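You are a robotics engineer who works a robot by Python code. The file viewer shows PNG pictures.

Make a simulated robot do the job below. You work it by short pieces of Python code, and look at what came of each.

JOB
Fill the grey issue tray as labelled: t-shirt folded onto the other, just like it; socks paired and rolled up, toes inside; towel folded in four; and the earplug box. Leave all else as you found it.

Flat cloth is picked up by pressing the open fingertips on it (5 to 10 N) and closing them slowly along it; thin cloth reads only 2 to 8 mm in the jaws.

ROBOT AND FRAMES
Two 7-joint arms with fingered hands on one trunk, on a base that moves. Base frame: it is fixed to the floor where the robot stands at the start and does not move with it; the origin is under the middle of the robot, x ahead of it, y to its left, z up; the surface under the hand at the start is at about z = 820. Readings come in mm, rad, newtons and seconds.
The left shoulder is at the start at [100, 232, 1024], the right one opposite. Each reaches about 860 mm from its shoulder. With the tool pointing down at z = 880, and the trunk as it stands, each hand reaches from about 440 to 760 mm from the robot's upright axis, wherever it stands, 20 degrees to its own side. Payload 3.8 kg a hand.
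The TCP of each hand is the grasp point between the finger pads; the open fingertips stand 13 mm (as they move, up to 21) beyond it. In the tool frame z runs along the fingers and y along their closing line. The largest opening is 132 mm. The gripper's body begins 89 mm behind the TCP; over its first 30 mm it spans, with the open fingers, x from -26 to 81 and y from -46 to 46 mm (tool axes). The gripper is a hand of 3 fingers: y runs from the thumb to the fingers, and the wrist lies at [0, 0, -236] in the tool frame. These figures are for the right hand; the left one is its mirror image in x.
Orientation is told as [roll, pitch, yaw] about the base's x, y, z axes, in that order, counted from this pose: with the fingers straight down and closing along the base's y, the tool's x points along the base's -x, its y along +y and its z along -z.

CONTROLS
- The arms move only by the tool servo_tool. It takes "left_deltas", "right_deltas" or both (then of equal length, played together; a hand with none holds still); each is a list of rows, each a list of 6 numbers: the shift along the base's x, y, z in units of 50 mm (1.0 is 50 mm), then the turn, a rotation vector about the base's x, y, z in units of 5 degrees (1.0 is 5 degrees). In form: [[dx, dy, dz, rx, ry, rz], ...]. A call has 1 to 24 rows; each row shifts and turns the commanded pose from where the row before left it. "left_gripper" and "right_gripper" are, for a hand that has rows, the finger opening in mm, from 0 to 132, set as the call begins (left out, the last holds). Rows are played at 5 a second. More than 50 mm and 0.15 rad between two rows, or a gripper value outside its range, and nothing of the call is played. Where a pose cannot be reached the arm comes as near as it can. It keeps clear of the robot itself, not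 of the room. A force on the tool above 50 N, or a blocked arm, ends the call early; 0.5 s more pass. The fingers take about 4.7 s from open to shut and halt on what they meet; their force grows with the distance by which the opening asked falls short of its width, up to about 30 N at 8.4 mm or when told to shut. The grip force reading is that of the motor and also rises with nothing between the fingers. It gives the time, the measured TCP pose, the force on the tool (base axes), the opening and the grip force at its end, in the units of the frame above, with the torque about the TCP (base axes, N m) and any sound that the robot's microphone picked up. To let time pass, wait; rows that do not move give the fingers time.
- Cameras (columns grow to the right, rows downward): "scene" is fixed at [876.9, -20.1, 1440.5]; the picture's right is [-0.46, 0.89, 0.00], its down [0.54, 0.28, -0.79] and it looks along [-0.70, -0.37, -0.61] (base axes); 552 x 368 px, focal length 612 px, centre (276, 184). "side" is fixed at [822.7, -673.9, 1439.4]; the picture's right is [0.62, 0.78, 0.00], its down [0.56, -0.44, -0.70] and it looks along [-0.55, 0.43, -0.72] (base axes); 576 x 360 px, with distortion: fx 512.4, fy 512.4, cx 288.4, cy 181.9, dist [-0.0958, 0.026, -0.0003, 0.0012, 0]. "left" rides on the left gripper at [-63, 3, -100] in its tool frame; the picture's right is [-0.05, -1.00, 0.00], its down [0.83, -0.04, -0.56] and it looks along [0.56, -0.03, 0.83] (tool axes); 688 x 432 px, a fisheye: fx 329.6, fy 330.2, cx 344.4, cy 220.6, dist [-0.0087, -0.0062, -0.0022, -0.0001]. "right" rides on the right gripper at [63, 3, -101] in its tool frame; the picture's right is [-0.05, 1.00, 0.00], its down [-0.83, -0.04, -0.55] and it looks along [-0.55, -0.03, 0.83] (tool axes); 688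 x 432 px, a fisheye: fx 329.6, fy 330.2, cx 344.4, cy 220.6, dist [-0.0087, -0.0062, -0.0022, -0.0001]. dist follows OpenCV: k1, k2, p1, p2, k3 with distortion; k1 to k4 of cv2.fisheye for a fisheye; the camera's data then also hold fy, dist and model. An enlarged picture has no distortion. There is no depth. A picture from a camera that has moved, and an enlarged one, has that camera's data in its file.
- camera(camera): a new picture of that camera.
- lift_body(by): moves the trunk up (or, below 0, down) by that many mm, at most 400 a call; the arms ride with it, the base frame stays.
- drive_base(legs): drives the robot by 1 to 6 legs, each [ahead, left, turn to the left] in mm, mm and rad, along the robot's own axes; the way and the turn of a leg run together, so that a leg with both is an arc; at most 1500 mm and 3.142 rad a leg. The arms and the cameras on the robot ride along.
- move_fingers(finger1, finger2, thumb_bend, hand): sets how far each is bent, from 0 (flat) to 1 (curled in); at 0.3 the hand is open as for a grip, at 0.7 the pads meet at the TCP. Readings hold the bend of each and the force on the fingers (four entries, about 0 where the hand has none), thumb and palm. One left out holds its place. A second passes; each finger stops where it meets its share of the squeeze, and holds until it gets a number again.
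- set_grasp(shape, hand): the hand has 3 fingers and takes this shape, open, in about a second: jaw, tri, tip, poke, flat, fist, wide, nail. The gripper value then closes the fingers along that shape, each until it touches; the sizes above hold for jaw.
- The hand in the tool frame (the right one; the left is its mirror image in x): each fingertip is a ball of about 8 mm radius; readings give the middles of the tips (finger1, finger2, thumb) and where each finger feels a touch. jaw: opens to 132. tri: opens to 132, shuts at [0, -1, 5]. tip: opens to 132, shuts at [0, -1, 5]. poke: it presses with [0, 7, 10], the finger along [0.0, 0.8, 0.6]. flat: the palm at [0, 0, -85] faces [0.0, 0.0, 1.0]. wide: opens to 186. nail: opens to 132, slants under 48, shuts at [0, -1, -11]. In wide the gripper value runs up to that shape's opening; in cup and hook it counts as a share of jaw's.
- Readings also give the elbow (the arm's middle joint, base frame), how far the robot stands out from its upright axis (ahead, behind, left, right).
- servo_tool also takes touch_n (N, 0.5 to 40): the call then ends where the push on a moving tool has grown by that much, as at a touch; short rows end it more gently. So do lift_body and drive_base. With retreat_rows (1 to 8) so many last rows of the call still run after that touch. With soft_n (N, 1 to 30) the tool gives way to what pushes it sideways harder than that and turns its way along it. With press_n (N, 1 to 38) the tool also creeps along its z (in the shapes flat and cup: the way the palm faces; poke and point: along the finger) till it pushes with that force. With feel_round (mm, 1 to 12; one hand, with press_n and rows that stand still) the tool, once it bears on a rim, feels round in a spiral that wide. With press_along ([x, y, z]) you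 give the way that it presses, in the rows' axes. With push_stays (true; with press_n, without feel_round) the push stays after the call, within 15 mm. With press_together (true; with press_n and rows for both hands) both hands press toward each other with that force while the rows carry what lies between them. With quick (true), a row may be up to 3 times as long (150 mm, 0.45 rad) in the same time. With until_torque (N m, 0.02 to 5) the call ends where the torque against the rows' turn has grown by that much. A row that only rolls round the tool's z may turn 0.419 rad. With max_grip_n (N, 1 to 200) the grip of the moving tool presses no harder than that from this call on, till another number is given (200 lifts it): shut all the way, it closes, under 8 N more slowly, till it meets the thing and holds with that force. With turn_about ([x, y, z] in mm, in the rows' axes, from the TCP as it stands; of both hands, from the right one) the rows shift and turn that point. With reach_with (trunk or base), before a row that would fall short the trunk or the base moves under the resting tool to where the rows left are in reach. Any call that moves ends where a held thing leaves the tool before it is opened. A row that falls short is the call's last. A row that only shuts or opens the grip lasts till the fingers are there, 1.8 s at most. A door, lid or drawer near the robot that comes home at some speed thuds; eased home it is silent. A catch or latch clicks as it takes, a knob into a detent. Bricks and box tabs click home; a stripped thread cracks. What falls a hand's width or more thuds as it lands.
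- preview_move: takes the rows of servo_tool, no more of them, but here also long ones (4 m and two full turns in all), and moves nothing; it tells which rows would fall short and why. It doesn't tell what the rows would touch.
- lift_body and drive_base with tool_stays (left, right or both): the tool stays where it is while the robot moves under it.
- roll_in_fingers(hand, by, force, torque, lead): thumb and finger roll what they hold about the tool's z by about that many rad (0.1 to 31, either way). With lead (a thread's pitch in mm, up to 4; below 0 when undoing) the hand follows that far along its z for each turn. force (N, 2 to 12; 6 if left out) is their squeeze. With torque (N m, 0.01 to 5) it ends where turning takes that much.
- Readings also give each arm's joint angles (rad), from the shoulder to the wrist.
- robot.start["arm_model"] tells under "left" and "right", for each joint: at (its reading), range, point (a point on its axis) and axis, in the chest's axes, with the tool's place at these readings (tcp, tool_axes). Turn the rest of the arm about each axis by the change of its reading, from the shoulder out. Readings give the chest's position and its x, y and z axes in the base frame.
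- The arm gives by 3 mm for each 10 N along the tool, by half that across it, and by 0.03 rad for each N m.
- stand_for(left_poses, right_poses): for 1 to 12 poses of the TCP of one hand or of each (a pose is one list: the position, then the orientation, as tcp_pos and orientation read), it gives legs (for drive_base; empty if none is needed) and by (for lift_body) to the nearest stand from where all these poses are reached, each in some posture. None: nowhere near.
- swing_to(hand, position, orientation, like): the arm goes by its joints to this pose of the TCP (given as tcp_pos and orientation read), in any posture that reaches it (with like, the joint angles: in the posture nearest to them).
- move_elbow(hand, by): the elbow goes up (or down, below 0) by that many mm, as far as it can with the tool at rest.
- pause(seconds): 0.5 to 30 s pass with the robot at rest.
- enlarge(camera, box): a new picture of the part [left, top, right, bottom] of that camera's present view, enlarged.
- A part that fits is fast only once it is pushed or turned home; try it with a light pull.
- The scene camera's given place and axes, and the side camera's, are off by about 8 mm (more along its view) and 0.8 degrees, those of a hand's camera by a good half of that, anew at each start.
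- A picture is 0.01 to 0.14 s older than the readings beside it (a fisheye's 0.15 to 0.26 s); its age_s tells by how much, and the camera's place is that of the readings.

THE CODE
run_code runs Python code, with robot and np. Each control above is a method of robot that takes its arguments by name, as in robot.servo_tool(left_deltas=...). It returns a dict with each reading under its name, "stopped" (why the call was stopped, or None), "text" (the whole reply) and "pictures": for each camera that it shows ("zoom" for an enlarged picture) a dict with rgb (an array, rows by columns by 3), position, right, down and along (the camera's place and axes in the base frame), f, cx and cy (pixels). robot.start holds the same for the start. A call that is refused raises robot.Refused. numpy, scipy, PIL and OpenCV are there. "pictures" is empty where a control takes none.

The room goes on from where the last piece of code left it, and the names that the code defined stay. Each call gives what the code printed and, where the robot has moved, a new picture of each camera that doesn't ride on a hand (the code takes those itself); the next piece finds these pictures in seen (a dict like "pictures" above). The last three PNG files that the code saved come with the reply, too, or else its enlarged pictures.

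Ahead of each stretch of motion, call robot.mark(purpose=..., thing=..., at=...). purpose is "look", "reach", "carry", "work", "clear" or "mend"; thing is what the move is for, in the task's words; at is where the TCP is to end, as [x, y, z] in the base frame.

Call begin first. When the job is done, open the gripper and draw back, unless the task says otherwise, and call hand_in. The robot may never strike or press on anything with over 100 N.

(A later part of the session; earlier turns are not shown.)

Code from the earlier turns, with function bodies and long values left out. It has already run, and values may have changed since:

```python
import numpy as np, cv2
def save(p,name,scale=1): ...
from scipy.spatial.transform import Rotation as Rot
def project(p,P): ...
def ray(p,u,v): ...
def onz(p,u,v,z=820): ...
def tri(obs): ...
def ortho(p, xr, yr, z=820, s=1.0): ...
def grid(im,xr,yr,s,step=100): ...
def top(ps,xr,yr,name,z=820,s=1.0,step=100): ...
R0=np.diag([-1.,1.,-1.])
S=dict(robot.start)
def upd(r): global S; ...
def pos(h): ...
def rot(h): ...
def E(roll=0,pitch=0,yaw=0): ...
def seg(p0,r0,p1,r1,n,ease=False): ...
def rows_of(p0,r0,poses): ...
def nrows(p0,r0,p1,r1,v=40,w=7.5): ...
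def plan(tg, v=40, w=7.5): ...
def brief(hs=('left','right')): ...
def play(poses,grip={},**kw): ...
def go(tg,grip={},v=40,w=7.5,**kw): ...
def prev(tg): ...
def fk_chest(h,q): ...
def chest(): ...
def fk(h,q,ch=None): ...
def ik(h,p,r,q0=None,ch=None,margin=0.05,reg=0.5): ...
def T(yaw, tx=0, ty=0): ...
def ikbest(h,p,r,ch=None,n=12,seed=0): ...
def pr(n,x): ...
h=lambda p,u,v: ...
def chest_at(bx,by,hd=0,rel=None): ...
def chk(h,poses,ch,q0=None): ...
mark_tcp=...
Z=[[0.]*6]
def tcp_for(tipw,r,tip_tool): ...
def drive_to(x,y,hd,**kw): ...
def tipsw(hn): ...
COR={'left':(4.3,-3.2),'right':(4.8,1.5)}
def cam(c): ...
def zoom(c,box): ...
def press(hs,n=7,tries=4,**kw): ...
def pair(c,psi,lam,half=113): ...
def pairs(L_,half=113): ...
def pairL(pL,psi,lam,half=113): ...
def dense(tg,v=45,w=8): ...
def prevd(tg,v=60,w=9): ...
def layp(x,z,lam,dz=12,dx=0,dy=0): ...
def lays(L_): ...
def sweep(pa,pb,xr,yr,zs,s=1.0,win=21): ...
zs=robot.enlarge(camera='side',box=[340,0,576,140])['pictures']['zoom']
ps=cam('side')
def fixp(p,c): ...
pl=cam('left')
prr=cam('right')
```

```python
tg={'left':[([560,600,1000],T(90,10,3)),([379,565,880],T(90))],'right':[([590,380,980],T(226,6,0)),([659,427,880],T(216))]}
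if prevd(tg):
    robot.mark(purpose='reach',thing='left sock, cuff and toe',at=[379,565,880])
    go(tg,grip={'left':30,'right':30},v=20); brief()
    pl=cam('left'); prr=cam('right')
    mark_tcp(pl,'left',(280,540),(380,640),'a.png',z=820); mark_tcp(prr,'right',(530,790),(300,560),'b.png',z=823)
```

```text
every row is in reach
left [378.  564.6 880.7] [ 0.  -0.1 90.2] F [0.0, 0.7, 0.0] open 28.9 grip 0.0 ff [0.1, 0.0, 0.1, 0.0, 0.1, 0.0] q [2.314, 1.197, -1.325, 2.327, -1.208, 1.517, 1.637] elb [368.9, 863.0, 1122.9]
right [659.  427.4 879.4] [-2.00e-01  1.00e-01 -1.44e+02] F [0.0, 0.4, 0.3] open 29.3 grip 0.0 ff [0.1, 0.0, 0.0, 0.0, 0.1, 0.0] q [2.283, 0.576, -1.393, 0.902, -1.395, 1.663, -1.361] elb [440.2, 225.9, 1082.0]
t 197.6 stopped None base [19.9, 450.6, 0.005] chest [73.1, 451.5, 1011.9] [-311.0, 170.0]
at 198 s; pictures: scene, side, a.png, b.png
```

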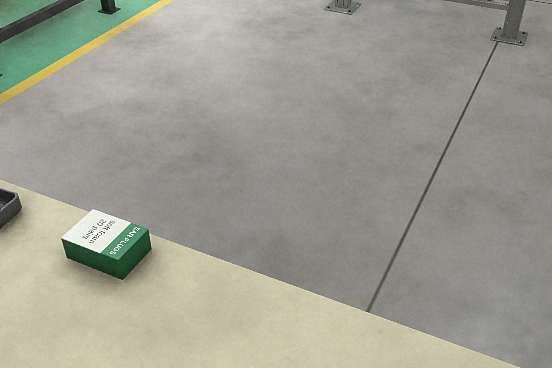

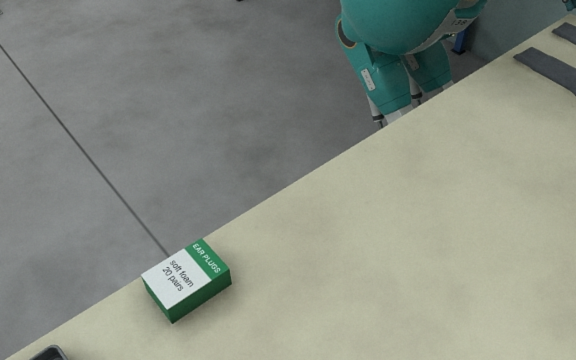

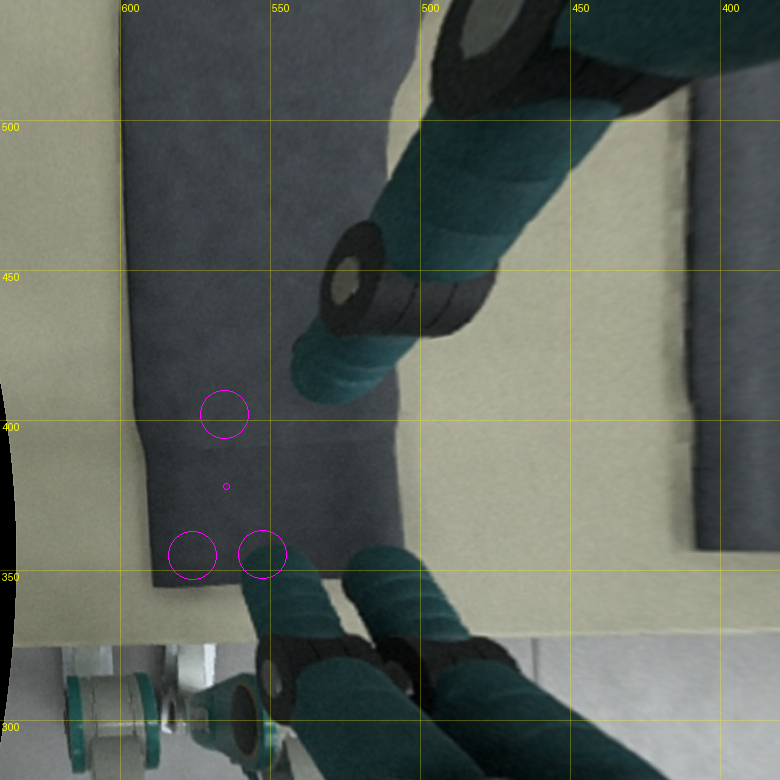

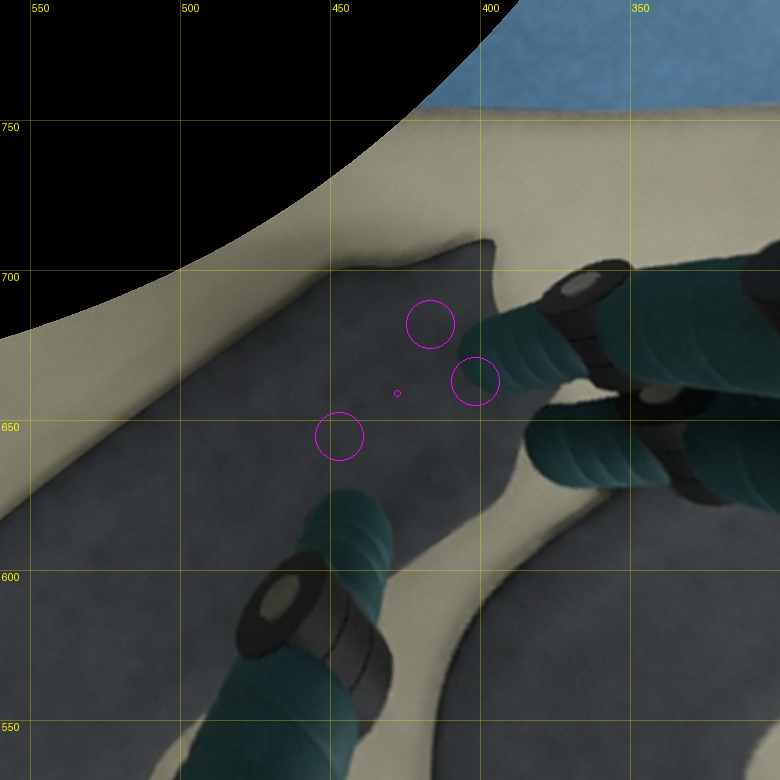

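```python
def shift(v,n,tot): return [[v[0]/n/50,v[1]/n/50,0,0,0,0]]*n+Z*(tot-n)
go({'left':[([381,549,841],T(90))],'right':[([659,425,844],T(216))]},v=16)
ok=press(['left','right'],press_along=[0,0,-1]); brief()
if ok:
    upd(robot.servo_tool(left_deltas=shift((13,0),5,8),right_deltas=shift((-7.6,10.5),5,8),press_n=7,press_along=[0,0,-1],left_gripper=0,right_gripper=0)); brief()
    print(S['left_fingertips'],S['right_fingertips'])
    robot.mark(purpose='carry',thing='left sock onto the right one',at=[405,366,845])
    pL,pR=pos('left'),pos('right')
    fL=np.array([405,366,845.]); fR=np.array([656,238,848.]); up=np.array([40,82,100.])
    tg={'left':[(pL+[5,-10,40],T(90)),(fL+up,T(88))],'right':[(pR+[5,-10,40],T(216)),(fR+up,T(212))]}
    if prevd(tg):
        go(tg,v=[14,20]); brief()
        pl=cam('left'); prr=cam('right'); save(pl,'a.png',1.5); save(prr,'b.png',1.5)
```

```text
left [380.8 548.7 832.4] [ 0.  -0.1 90.1] F [-0.1, 0.9, 4.8] open 29.3 grip 0.0 ff [0.1, 0.0, 0.0, 0.0, 0.1, 0.1] q [2.225, 1.114, -1.386, 2.332, -1.354, 1.456, 1.696] elb [389.0, 846.2, 1097.0]
right [659.3 424.9 835.1] [   0.2    0.2 -144.1] F [0.5, -0.2, 5.0] open 29.7 grip 0.2 ff [0.1, 0.0, 0.1, 0.0, 0.0, 0.0] q [2.215, 0.583, -1.41, 0.96, -1.428, 1.592, -1.333] elb [443.1, 218.1, 1059.8]
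t 200.0 stopped None base [19.9, 450.6, 0.005] chest [72.9, 451.3, 1012.0] [-311.0, 170.0]
left [393.7 548.1 832.9] [-0.1  0.1 89.5] F [-0.7, -0.3, 6.9] open 0.0 grip 26.5 ff [0.0, 0.0, 0.0, 0.1, 0.0, 0.0] q [2.217, 1.114, -1.384, 2.29, -1.36, 1.463, 1.646] elb [390.2, 847.0, 1093.9]
right [650.8 435.2 835.1] [   0.2    0.2 -144. ] F [-0.4, 0.4, 5.9] open 0.0 grip 30.2 ff [0.1, 0.0, 0.1, 0.0, 0.0, 0.0] q [2.217, 0.578, -1.408, 0.991, -1.428, 1.59, -1.297] elb [442.9, 219.9, 1061.0]
t 202.1 stopped None base [19.9, 450.6, 0.005] chest [72.5, 451.3, 1011.9] [-311.0, 170.0]
[[-12.1, 5.5, 6.1], [11.7, 4.2, 5.9], [0.5, -9.9, 5.8]] [[12.3, 3.8, 5.5], [-11.9, 3.2, 4.7], [-0.3, -8.6, 3.7]]
every row is in reach
left [446.3 448.3 941.4] [ 0.2 -0.2 88.2] F [-0.1, 0.6, 0.0] open 0.0 grip 30.2 ff [0.1, 0.0, 0.1, 0.0, 0.1, 0.0] q [2.435, 0.805, -1.309, 1.796, -1.169, 1.646, 1.517] elb [412.9, 743.0, 1145.0]
right [696.7 319.5 945.1] [   0.    -0.2 -148.2] F [0.1, 0.4, 0.4] open 0.0 grip 30.1 ff [0.0, 0.0, 0.1, 0.0, 0.0, 0.0] q [2.349, 0.67, -1.386, 0.658, -1.41, 1.799, -1.602] elb [433.0, 200.8, 1110.0]
t 205.1 stopped None base [19.9, 450.5, 0.005] chest [73.4, 451.4, 1012.0] [-311.0, 170.0]
at 206 s; pictures: scene, side, a.png, b.png
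```

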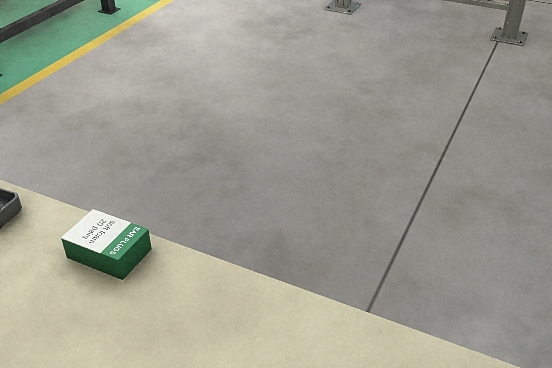

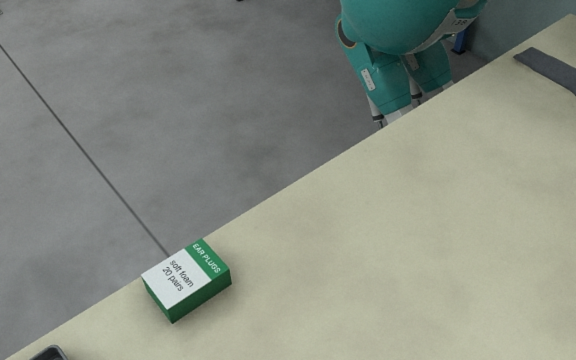

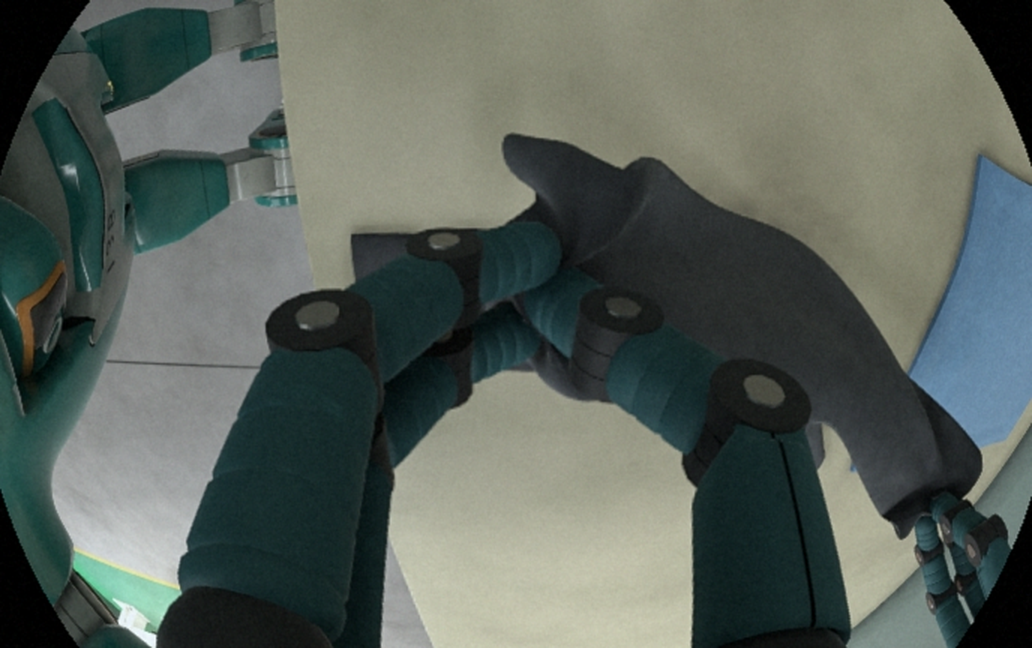

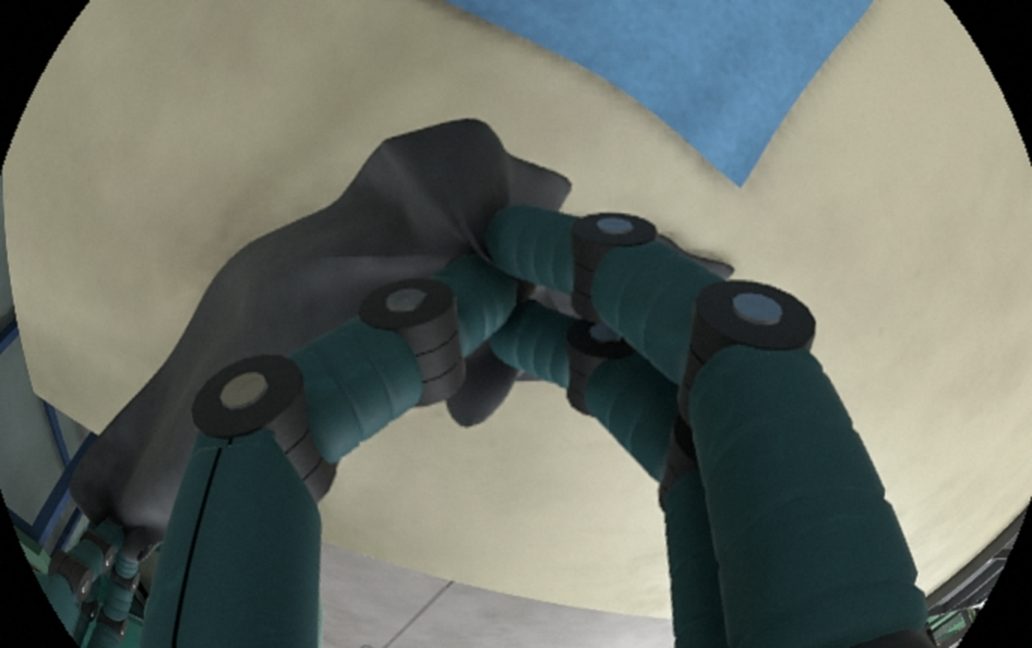

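```python
go({'left':[(fL+[0,0,-3],T(88))],'right':[(fR+[0,0,-3],T(212))]},v=14); brief()
robot.mark(purpose='clear',thing='socks',at=[480,470,1000])
upd(robot.servo_tool(left_deltas=shift((-13,0),5,6),right_deltas=shift((7,-11),5,6),left_gripper=34,right_gripper=34))
pL,pR=pos('left'),pos('right')
go({'left':[(pL+[0,0,40],None),([500,440,1000],T(90,5,10))],'right':[(pR+[0,0,40],None),([640,170,970],T(180,0,0))]},v=[20,35]); brief()
pl=cam('left'); prr=cam('right')
top([pl],(320,740),(150,680),'a.png',s=2,z=822,step=50); save(pl,'b.png',2); save(prr,'c.png',2)
```

```text
left [404.8 366.1 842.4] [-0.2  0.1 88.3] F [0.1, 1.2, 0.5] open 0.0 grip 29.6 ff [0.1, 0.0, 0.0, 0.0, 0.0, 0.0] q [2.353, 0.538, -1.41, 1.806, -1.337, 1.47, 1.731] elb [431.9, 664.0, 1101.9]
right [655.9 238.8 844.8] [ 1.000e-01 -1.000e-01 -1.481e+02] F [-0.1, 0.3, 0.5] open 0.0 grip 29.9 ff [0.0, 0.0, 0.0, 0.0, 0.0, 0.0] q [2.119, 1.042, -1.374, 1.248, -1.426, 1.611, -1.44] elb [407.9, 72.9, 1066.1]
t 213.3 stopped None base [19.9, 450.5, 0.005] chest [73.4, 451.4, 1012.0] [-311.0, 170.0]
left [ 500.3  439.9 1000.5] [-4.6 -9.9 90.4] F [-0.3, 0.8, 0.3] open 35.1 grip 0.1 ff [0.0, 0.0, 0.0, 0.1, 0.0, 0.0] q [2.564, 0.639, -1.349, 1.436, -1.225, 1.876, 1.37] elb [404.9, 682.9, 1175.0]
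right [640.9 170.4 969.5] [   0.     0.5 -179.8] F [0.0, 0.2, 0.2] open 34.9 grip 0.1 ff [0.0, 0.1, 0.1, 0.0, 0.0, 0.0] q [2.314, 1.173, -1.365, 1.159, -1.358, 1.829, -1.04] elb [379.0, 49.0, 1122.0]
t 217.2 stopped None base [19.9, 450.6, 0.005] chest [73.3, 451.4, 1012.4] [-311.0, 170.0]
at 217 s; pictures: scene, side, a.png, b.png, c.png
```

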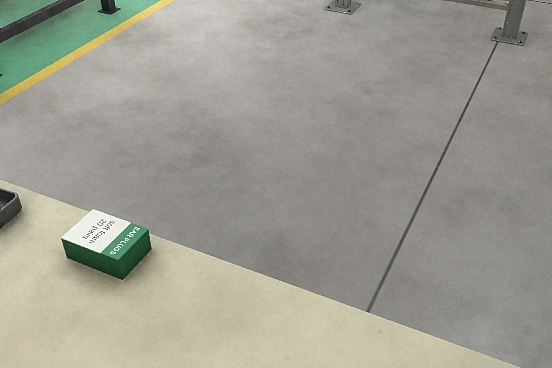

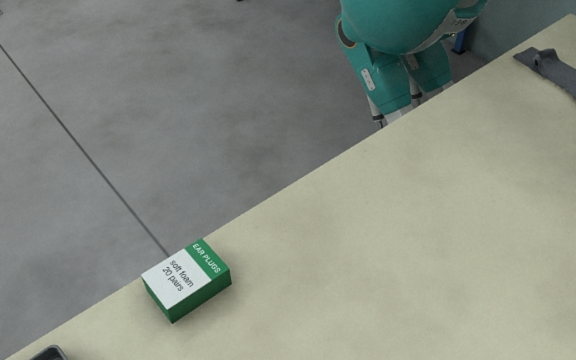

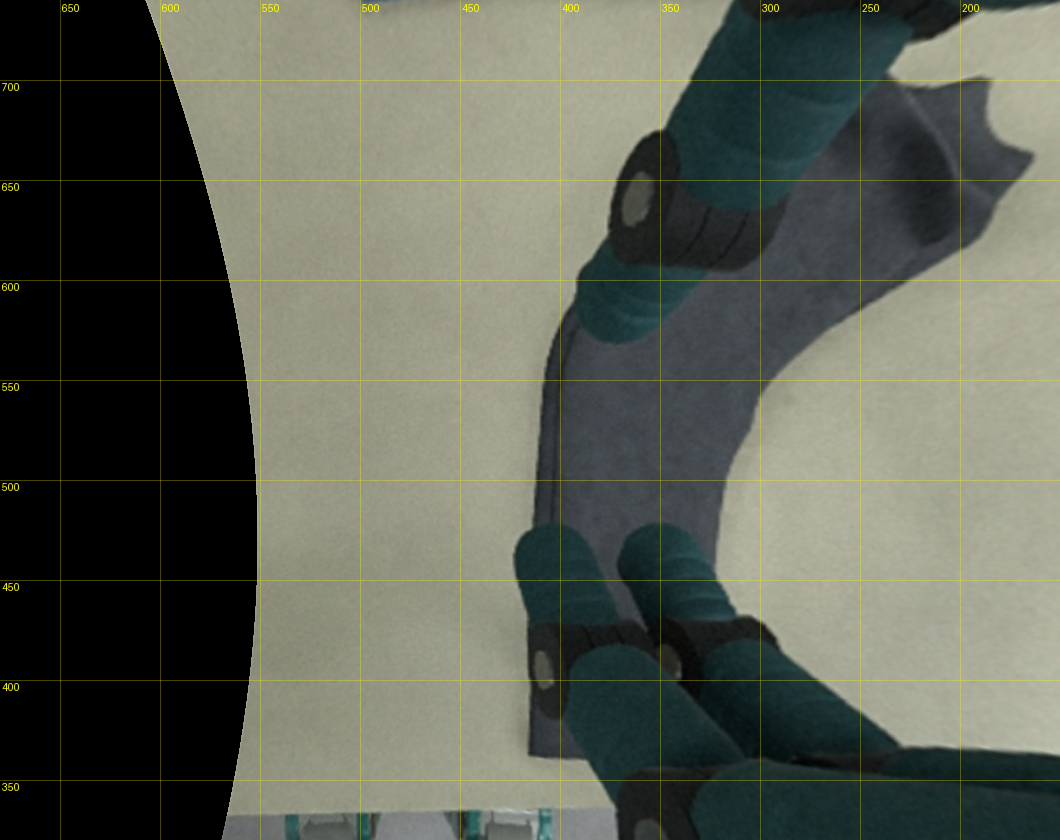

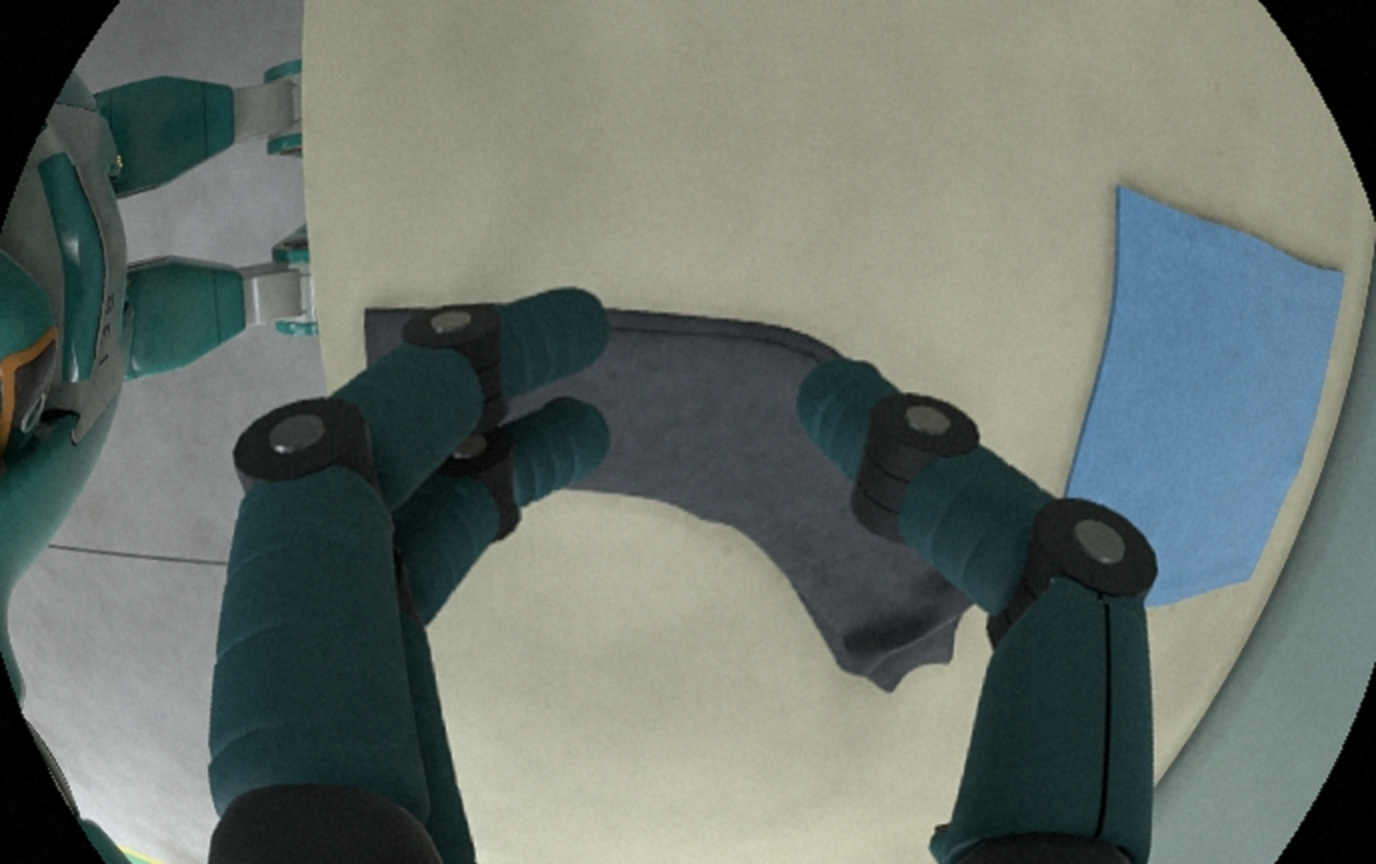

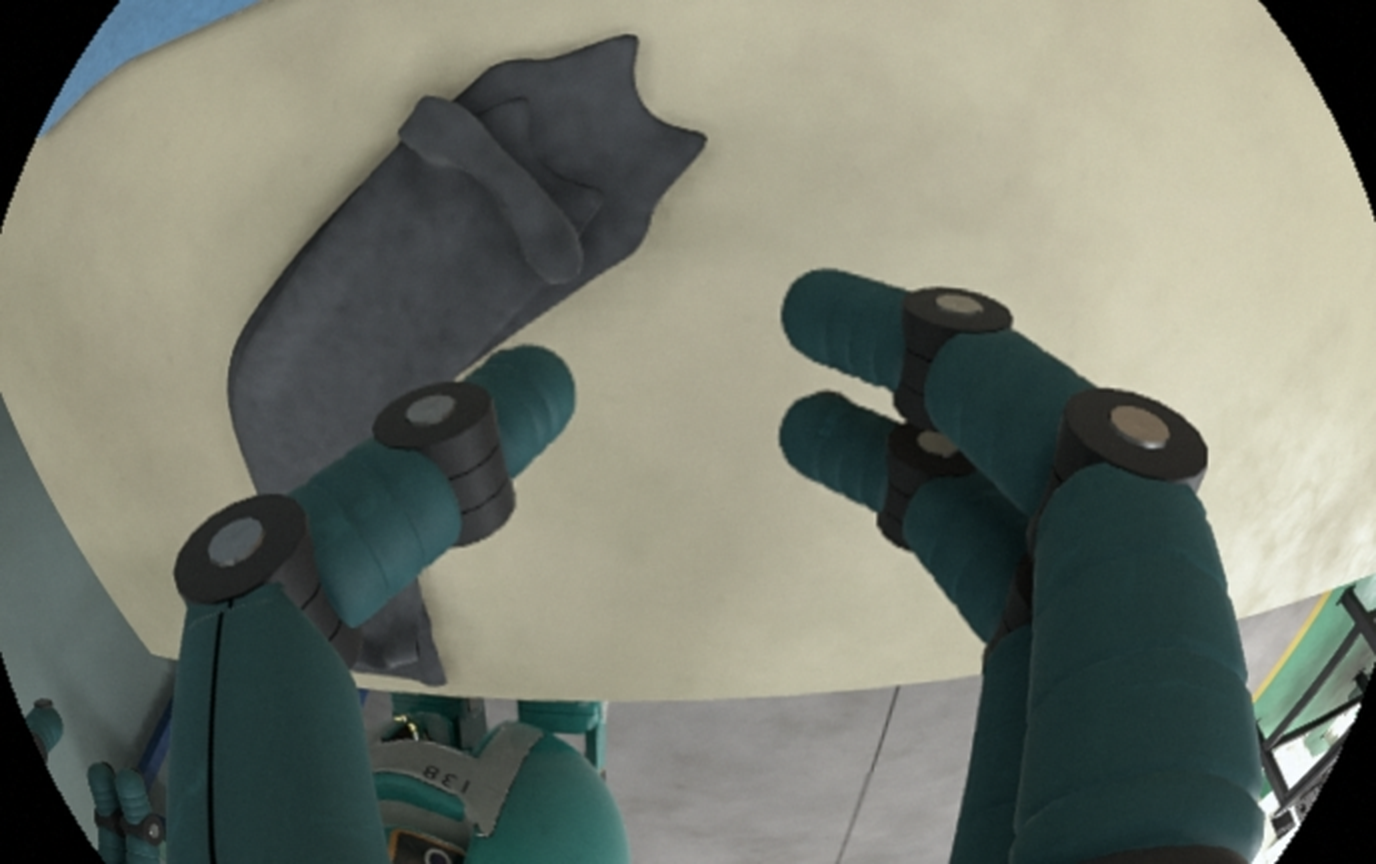

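```python
def RH(ang,lam):
    # right hand for rolling along the direction ang (deg); fingers at the rear, thumb in front; lam>0: wrist ahead
    d=np.array([np.cos(np.radians(ang)),np.sin(np.radians(ang))])
    return T(ang+90,-lam*d[0],-lam*d[1])
def dvec(ang): return np.array([np.cos(np.radians(ang)),np.sin(np.radians(ang)),0])
ANG=123
notch=np.array([683,194,0.]); d=dvec(ANG)
c=notch+d*35
tg={'left':[([480,640,1020],T(100,10,0))],'right':[(c+[0,0,885],RH(ANG,0))]}
if prevd(tg):
    robot.mark(purpose='reach',thing='socks, toes',at=[float(x) for x in c+[0,0,885]])
    go(tg,grip={'right':50},v=35); brief()
    prr=cam('right'); mark_tcp(prr,'right',(540,800),(100,360),'a.png',z=826); save(prr,'b.png',2)
```

```text
every row is in reach
left [ 479.8  641.  1019.1] [-10.5   1.8  99.8] F [0.2, 0.5, 0.0] open 35.1 grip 0.0 ff [0.0, 0.0, 0.1, 0.0, 0.0, 0.0] q [2.48, 1.374, -1.243, 1.967, -1.187, 1.777, 1.367] elb [320.2, 898.9, 1157.0]
right [663.4 223.3 884.5] [ 1.000e-01 -3.000e-01 -1.471e+02] F [0.2, 0.3, 0.2] open 49.9 grip 0.1 ff [0.0, 0.0, 0.1, 0.1, 0.1, 0.0] q [2.183, 1.04, -1.365, 1.154, -1.408, 1.691, -1.531] elb [407.0, 77.9, 1082.0]
t 218.9 stopped None base [19.9, 450.6, 0.005] chest [73.3, 451.2, 1011.5] [-311.0, 170.0]
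at 219 s; pictures: scene, side, a.png, b.png
```

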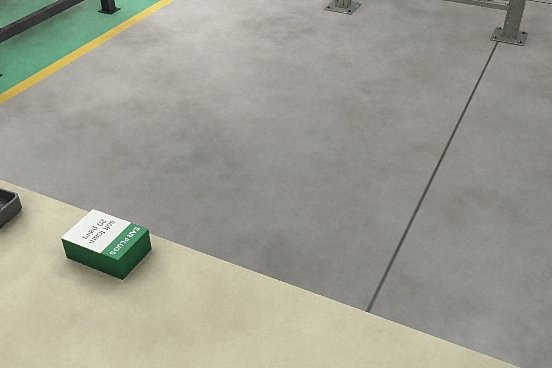

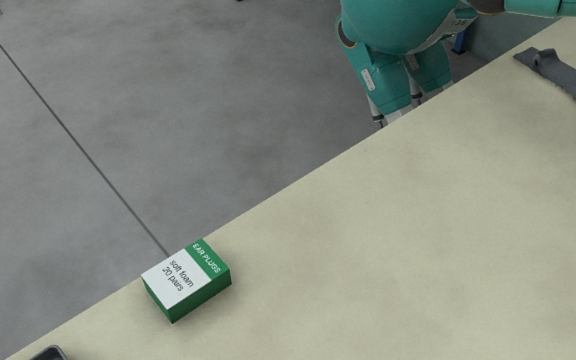

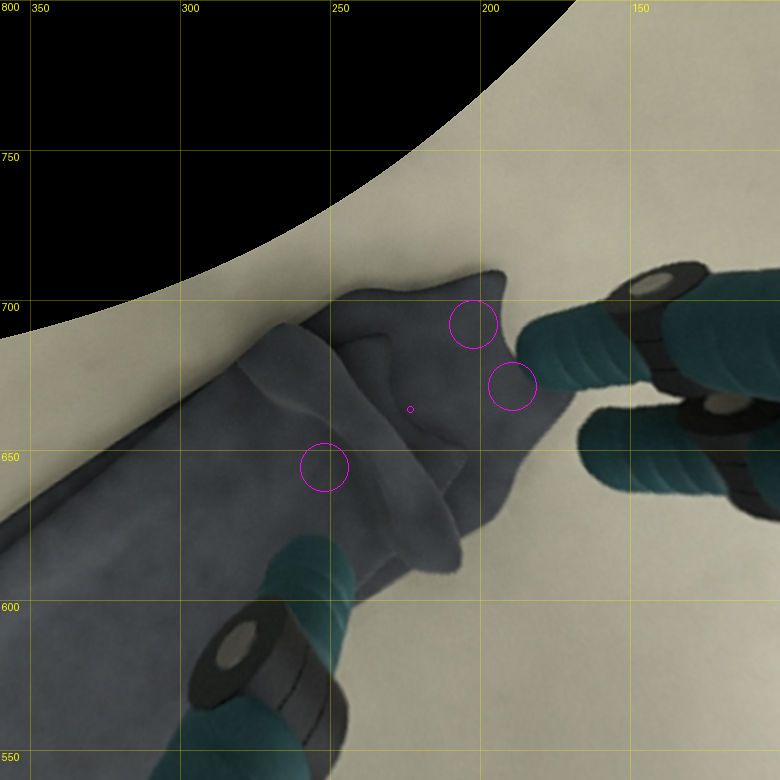

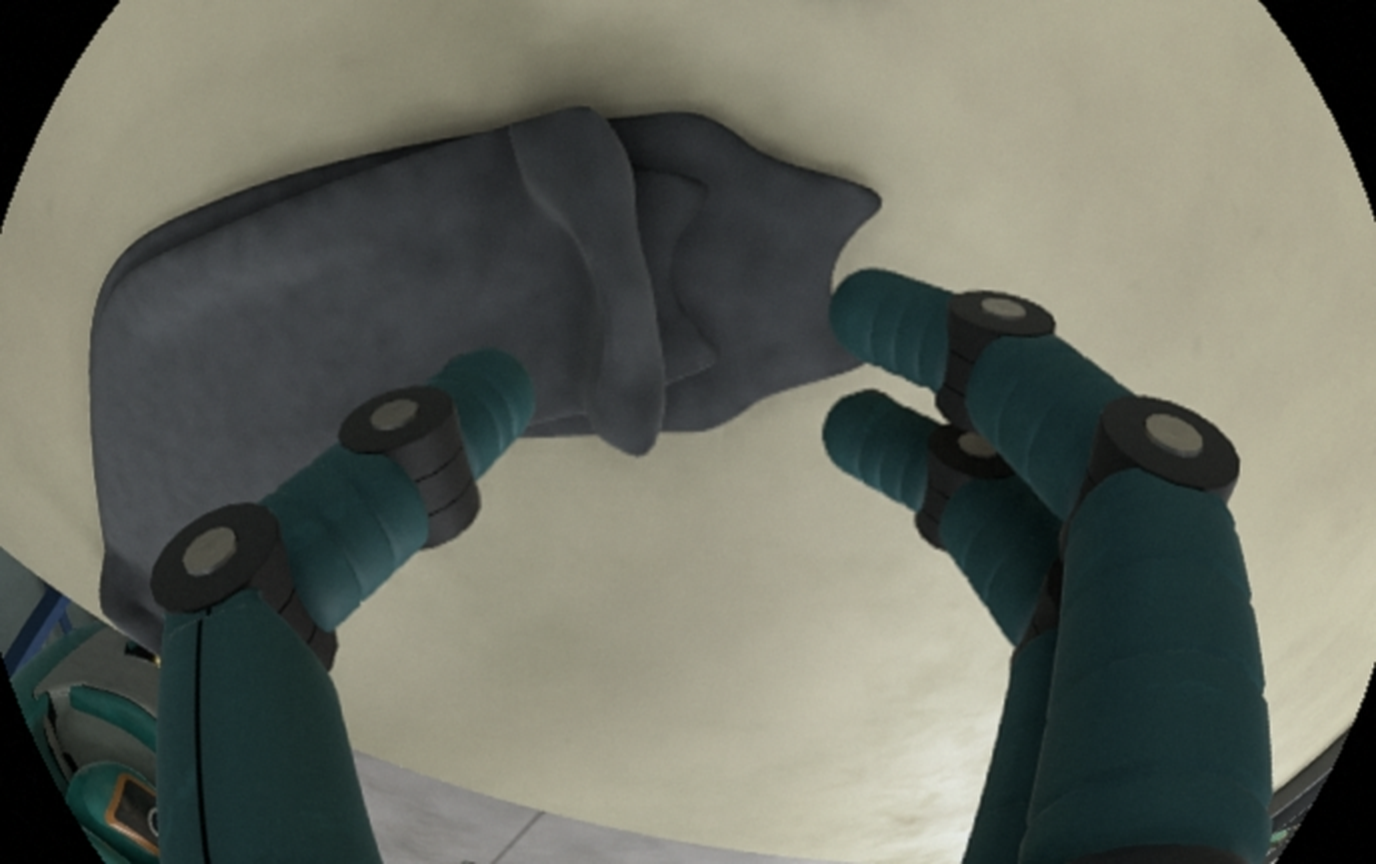

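```python
robot.mark(purpose='work',thing='socks (roll up from the toes)',at=[650,243,862])
c=np.array([664,222.5,0])
go({'right':[(c+[0,0,845],RH(ANG,-2.5))]},v=16)
ok=press(['right'],press_along=[0,0,-1]); brief(['right'])
if ok:
    upd(robot.servo_tool(right_deltas=shift(d*19,7,11),press_n=7,press_along=[0,0,-1],right_gripper=0)); brief(['right']); print(S['right_fingertips'])
    save(cam('right'),'a.png',1.5)
    c=pos('right')*[1,1,0]
    tg={'right':[(c+[0,0,858],RH(ANG,15)),(c+d*2+[0,0,864],RH(ANG,52))]}
    if prevd(tg):
        go(tg,v=10,w=7); brief(['right'])
        save(cam('right'),'b.png',1.5); save(zoom('left',[380,250,560,400]),'c.png',1.5)
```

```text
right [664.  222.2 836.3] [  -2.4    0.2 -147.1] F [-1.1, -0.6, 8.0] open 49.6 grip 0.1 ff [0.1, 0.1, 0.1, 0.1, 0.0, 0.0] q [2.087, 1.045, -1.354, 1.168, -1.407, 1.606, -1.545] elb [406.9, 70.1, 1057.0]
t 222.1 stopped None base [19.9, 450.5, 0.005] chest [72.6, 451.3, 1011.3] [-311.0, 170.0]
right [654.3 238.2 836.8] [  -2.8    0.3 -147. ] F [0.8, -0.9, 6.3] open 0.0 grip 21.8 ff [0.0, 0.1, 0.0, 0.1, 0.1, 0.0] q [2.087, 1.047, -1.347, 1.229, -1.4, 1.6, -1.485] elb [407.1, 68.9, 1057.0]
t 225.2 stopped None base [19.9, 450.5, 0.005] chest [72.9, 451.2, 1011.3] [-311.0, 170.0]
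[[12.7, 6.3, 5.8], [-11.7, 8.2, 6.0], [0.1, -13.5, 4.8]]
every row is in reach
right [652.  240.1 860.8] [ 5.24e+01 -1.00e-01 -1.47e+02] F [0.1, 0.0, 0.0] open 1.1 grip 29.5 ff [0.0, 0.0, 0.0, 0.0, 0.1, 0.1] q [2.311, 0.846, -1.763, 1.651, -2.026, 1.82, -0.892] elb [427.1, 141.0, 1096.9]
t 227.8 stopped None base [19.9, 450.6, 0.005] chest [73.4, 451.2, 1012.0] [-310.0, 171.0]
at 228 s; pictures: scene, side, a.png, b.png, c.png
```

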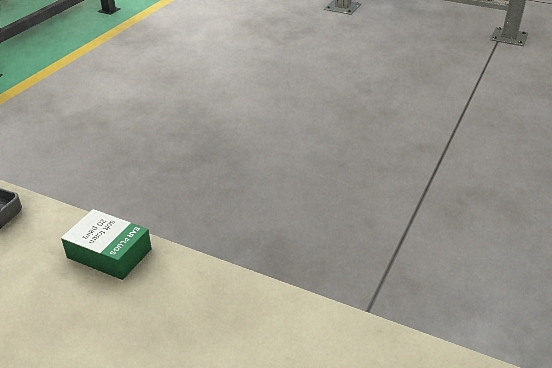

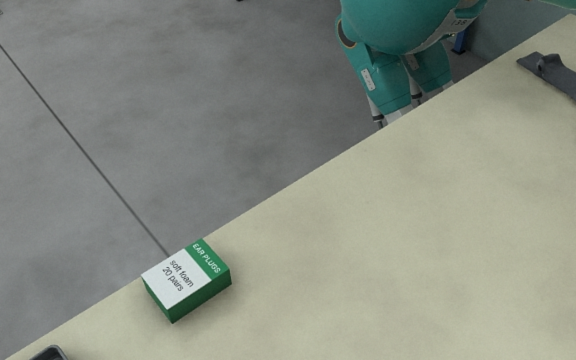

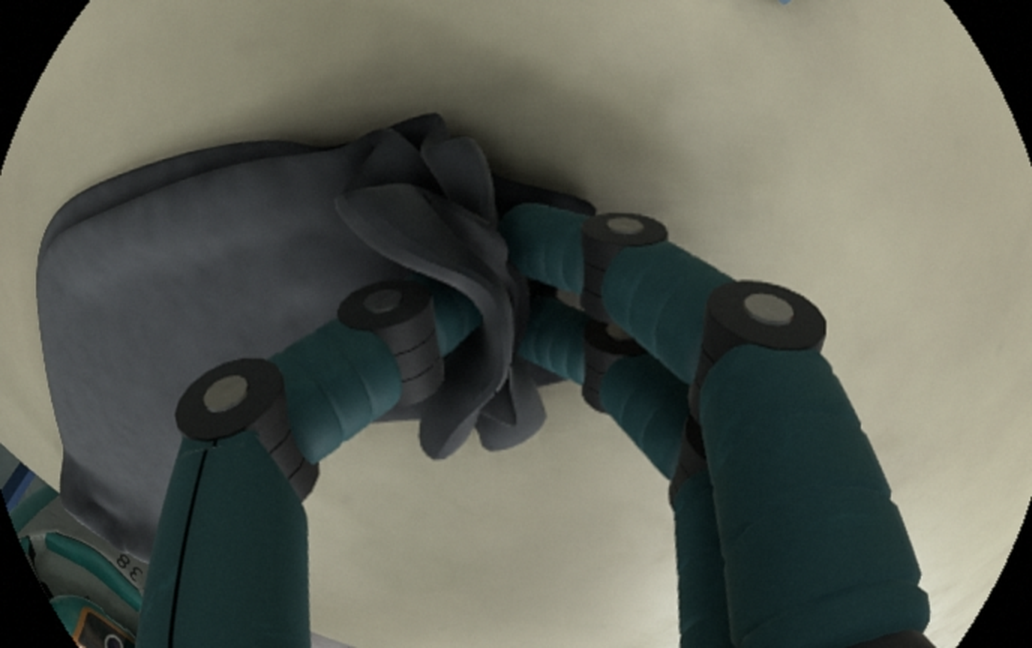

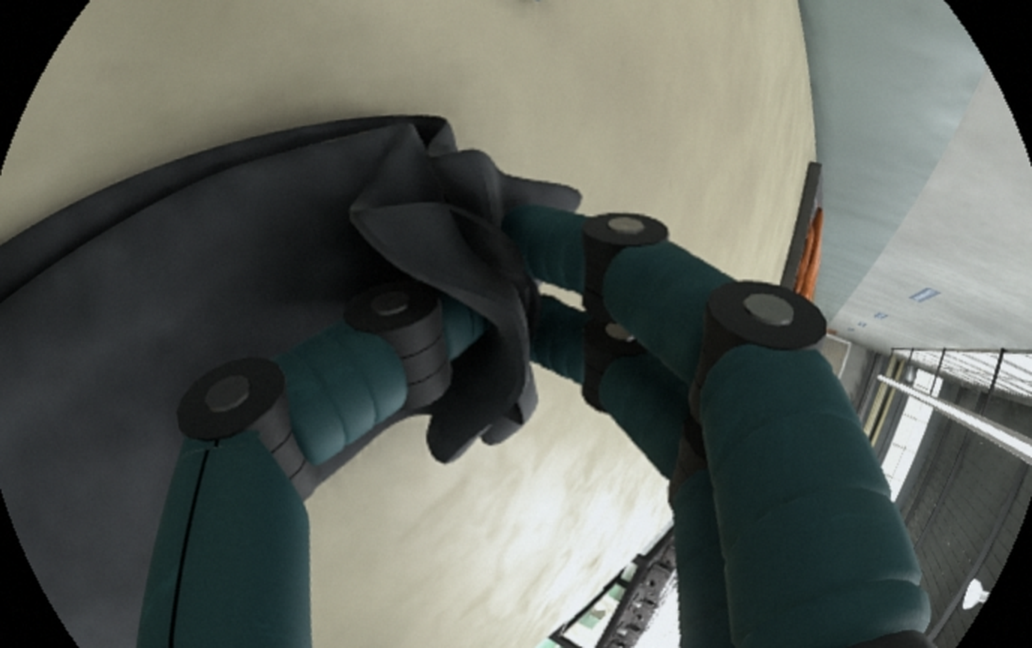

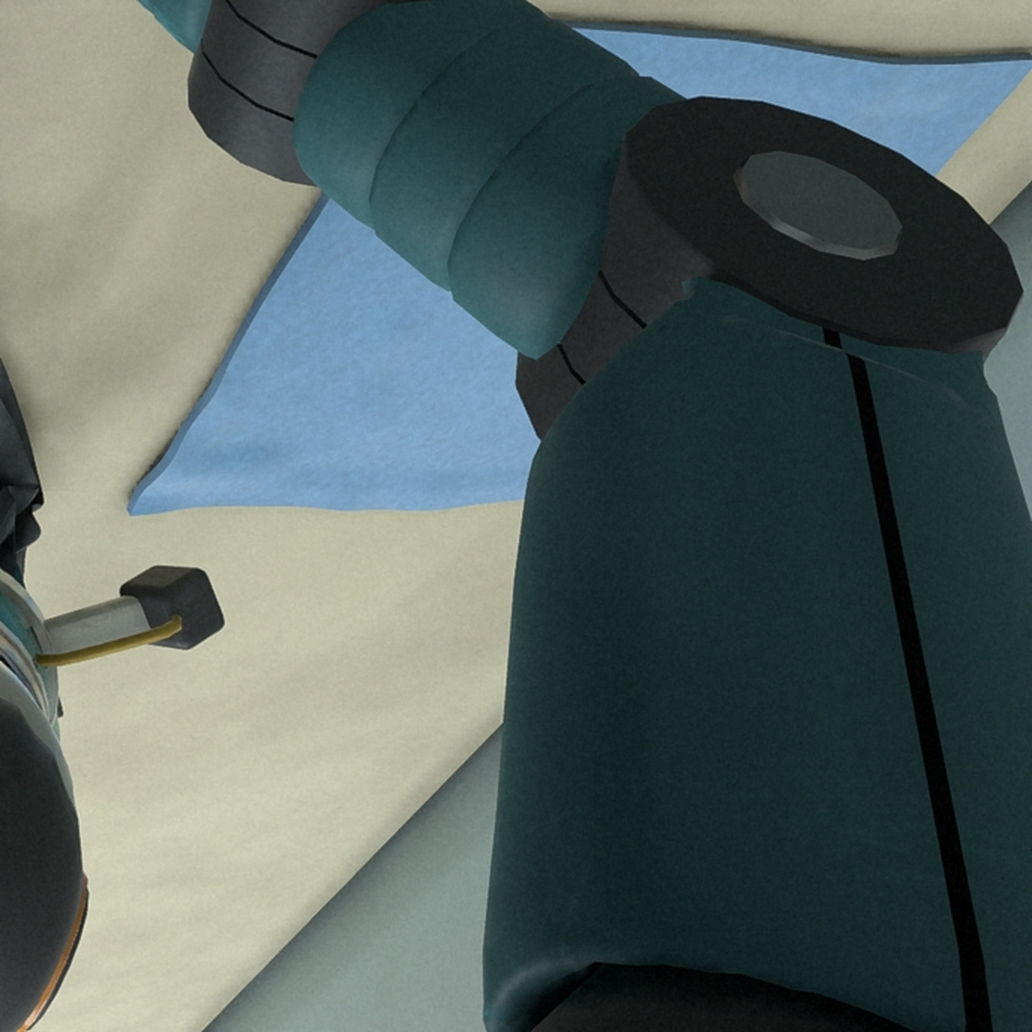

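```python
c=pos('right')*[1,1,0]+d*22
go({'right':[(c+[0,0,861],RH(ANG,52))]},v=8)
def release_fwd(c,ang,z,lam,op,n=5,fw=8,up=7):
    dd=dvec(ang)
    P=seg(pos('right'),rot('right'),c+dd*fw+[0,0,z+up],RH(ang,lam-6),n)
    play({'right':P},grip={'right':op})
release_fwd(c,ANG,861,52,40)
save(cam('right'),'a.png',1.5)
go({'right':[(c+d*32+[0,0,885],RH(ANG,32)),(c+d*12+[0,0,905],RH(ANG,0))]},v=10,w=8); brief(['right'])
prr=cam('right'); mark_tcp(prr,'right',(510,770),(140,400),'b.png',z=832); save(prr,'c.png',2)
```

```text
right [633.1 268.8 904.8] [  -0.3    0.  -147. ] F [0.1, 0.3, 0.5] open 40.7 grip 0.0 ff [0.0, 0.0, 0.0, 0.0, 0.0, 0.1] q [2.297, 1.049, -1.466, 1.309, -1.3, 1.655, -1.374] elb [402.2, 82.0, 1107.8]
t 232.1 stopped None base [19.9, 450.5, 0.005] chest [73.8, 451.0, 1010.2] [-310.0, 171.0]
at 232 s; pictures: scene, side, a.png, b.png, c.png
```

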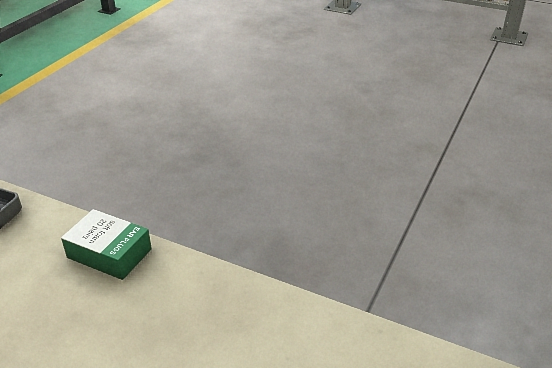

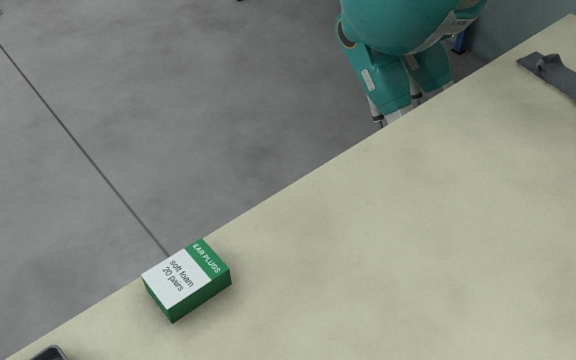

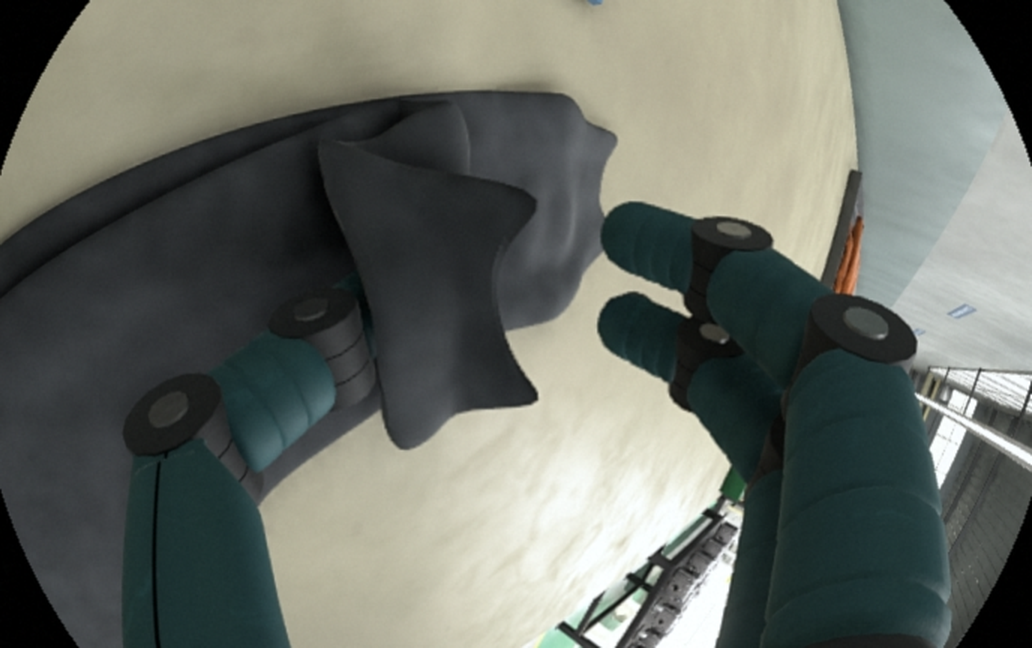

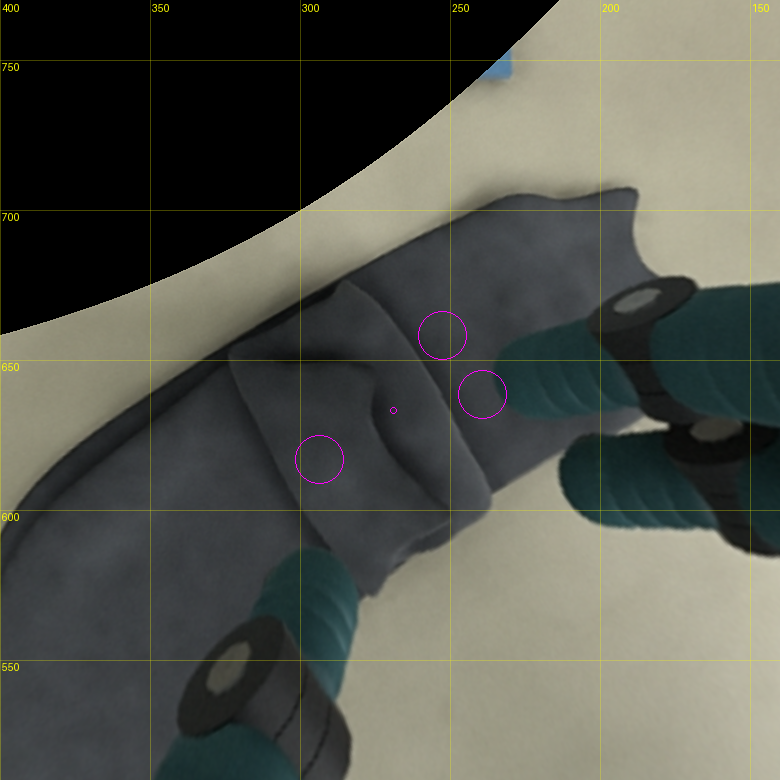

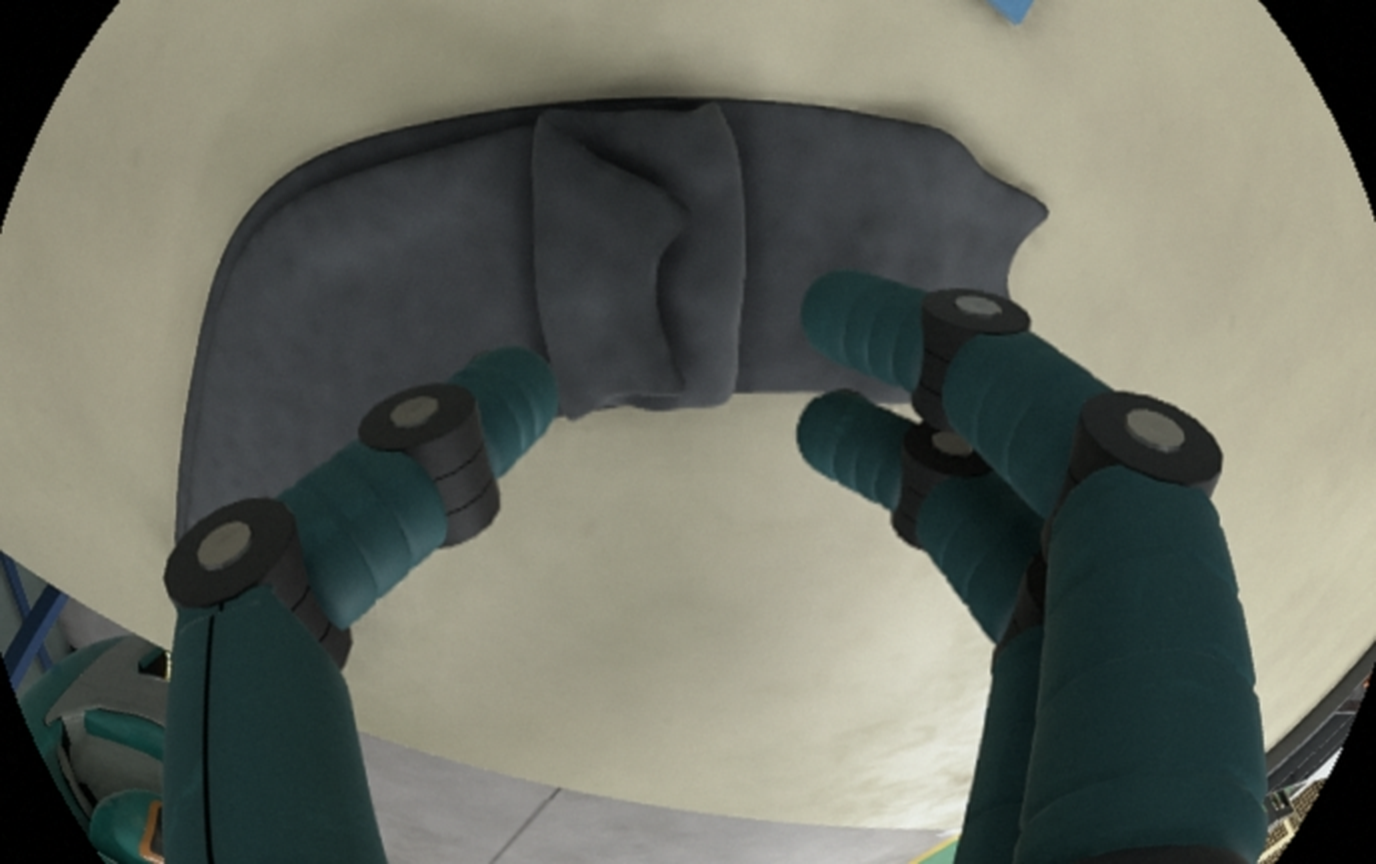

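```python
def SP(s,z,lat=0): return notch+d*s+np.array([d[1],-d[0],0])*lat+[0,0,z]
rL=T(123,-20*d[0],-20*d[1])
tg={'left':[(SP(215,900),rL),(SP(200,846),rL)],'right':[(SP(105,880),RH(ANG,-15)),(SP(110,853),RH(ANG,-15))]}
if prevd(tg):
    robot.mark(purpose='mend',thing='upper sock toe',at=[float(x) for x in SP(7,838)])
    go(tg,grip={'right':4},v=[40,14]); brief()
    press(['left'],n=6,press_along=[0,0,-1],push_stays=True); brief(['left'])
    save(cam('right'),'a.png',1.5)
```

```text
every row is in reach
left [573.1 361.8 846.3] [  0.2  20.1 122.9] F [0.2, 1.1, 0.2] open 35.1 grip 0.0 ff [0.0, 0.1, 0.1, 0.0, 0.1, 0.1] q [2.248, 0.674, -1.417, 1.546, -1.511, 1.197, 1.95] elb [436.9, 714.0, 1076.0]
right [623.3 286.4 853.2] [ -14.7    0.  -146.9] F [0.2, 0.3, 0.2] open 2.9 grip 0.1 ff [0.1, 0.1, 0.1, 0.1, 0.0, 0.0] q [2.136, 1.049, -1.4, 1.248, -1.154, 1.573, -1.464] elb [407.1, 72.0, 1067.9]
t 235.1 stopped None base [19.9, 450.5, 0.005] chest [73.4, 451.2, 1010.7] [-310.0, 171.0]
left [572.9 361.6 834.8] [  0.5  20.2 122.9] F [-1.1, 0.3, 6.0] open 34.8 grip 0.2 ff [0.0, 0.0, 0.0, 0.0, 0.0, 0.0] q [2.229, 0.67, -1.424, 1.55, -1.527, 1.18, 1.953] elb [438.0, 715.0, 1069.1]
t 237.2 stopped None base [19.9, 450.6, 0.005] chest [73.1, 451.3, 1010.7] [-310.0, 171.0]
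at 237 s; pictures: scene, side, a.png
```

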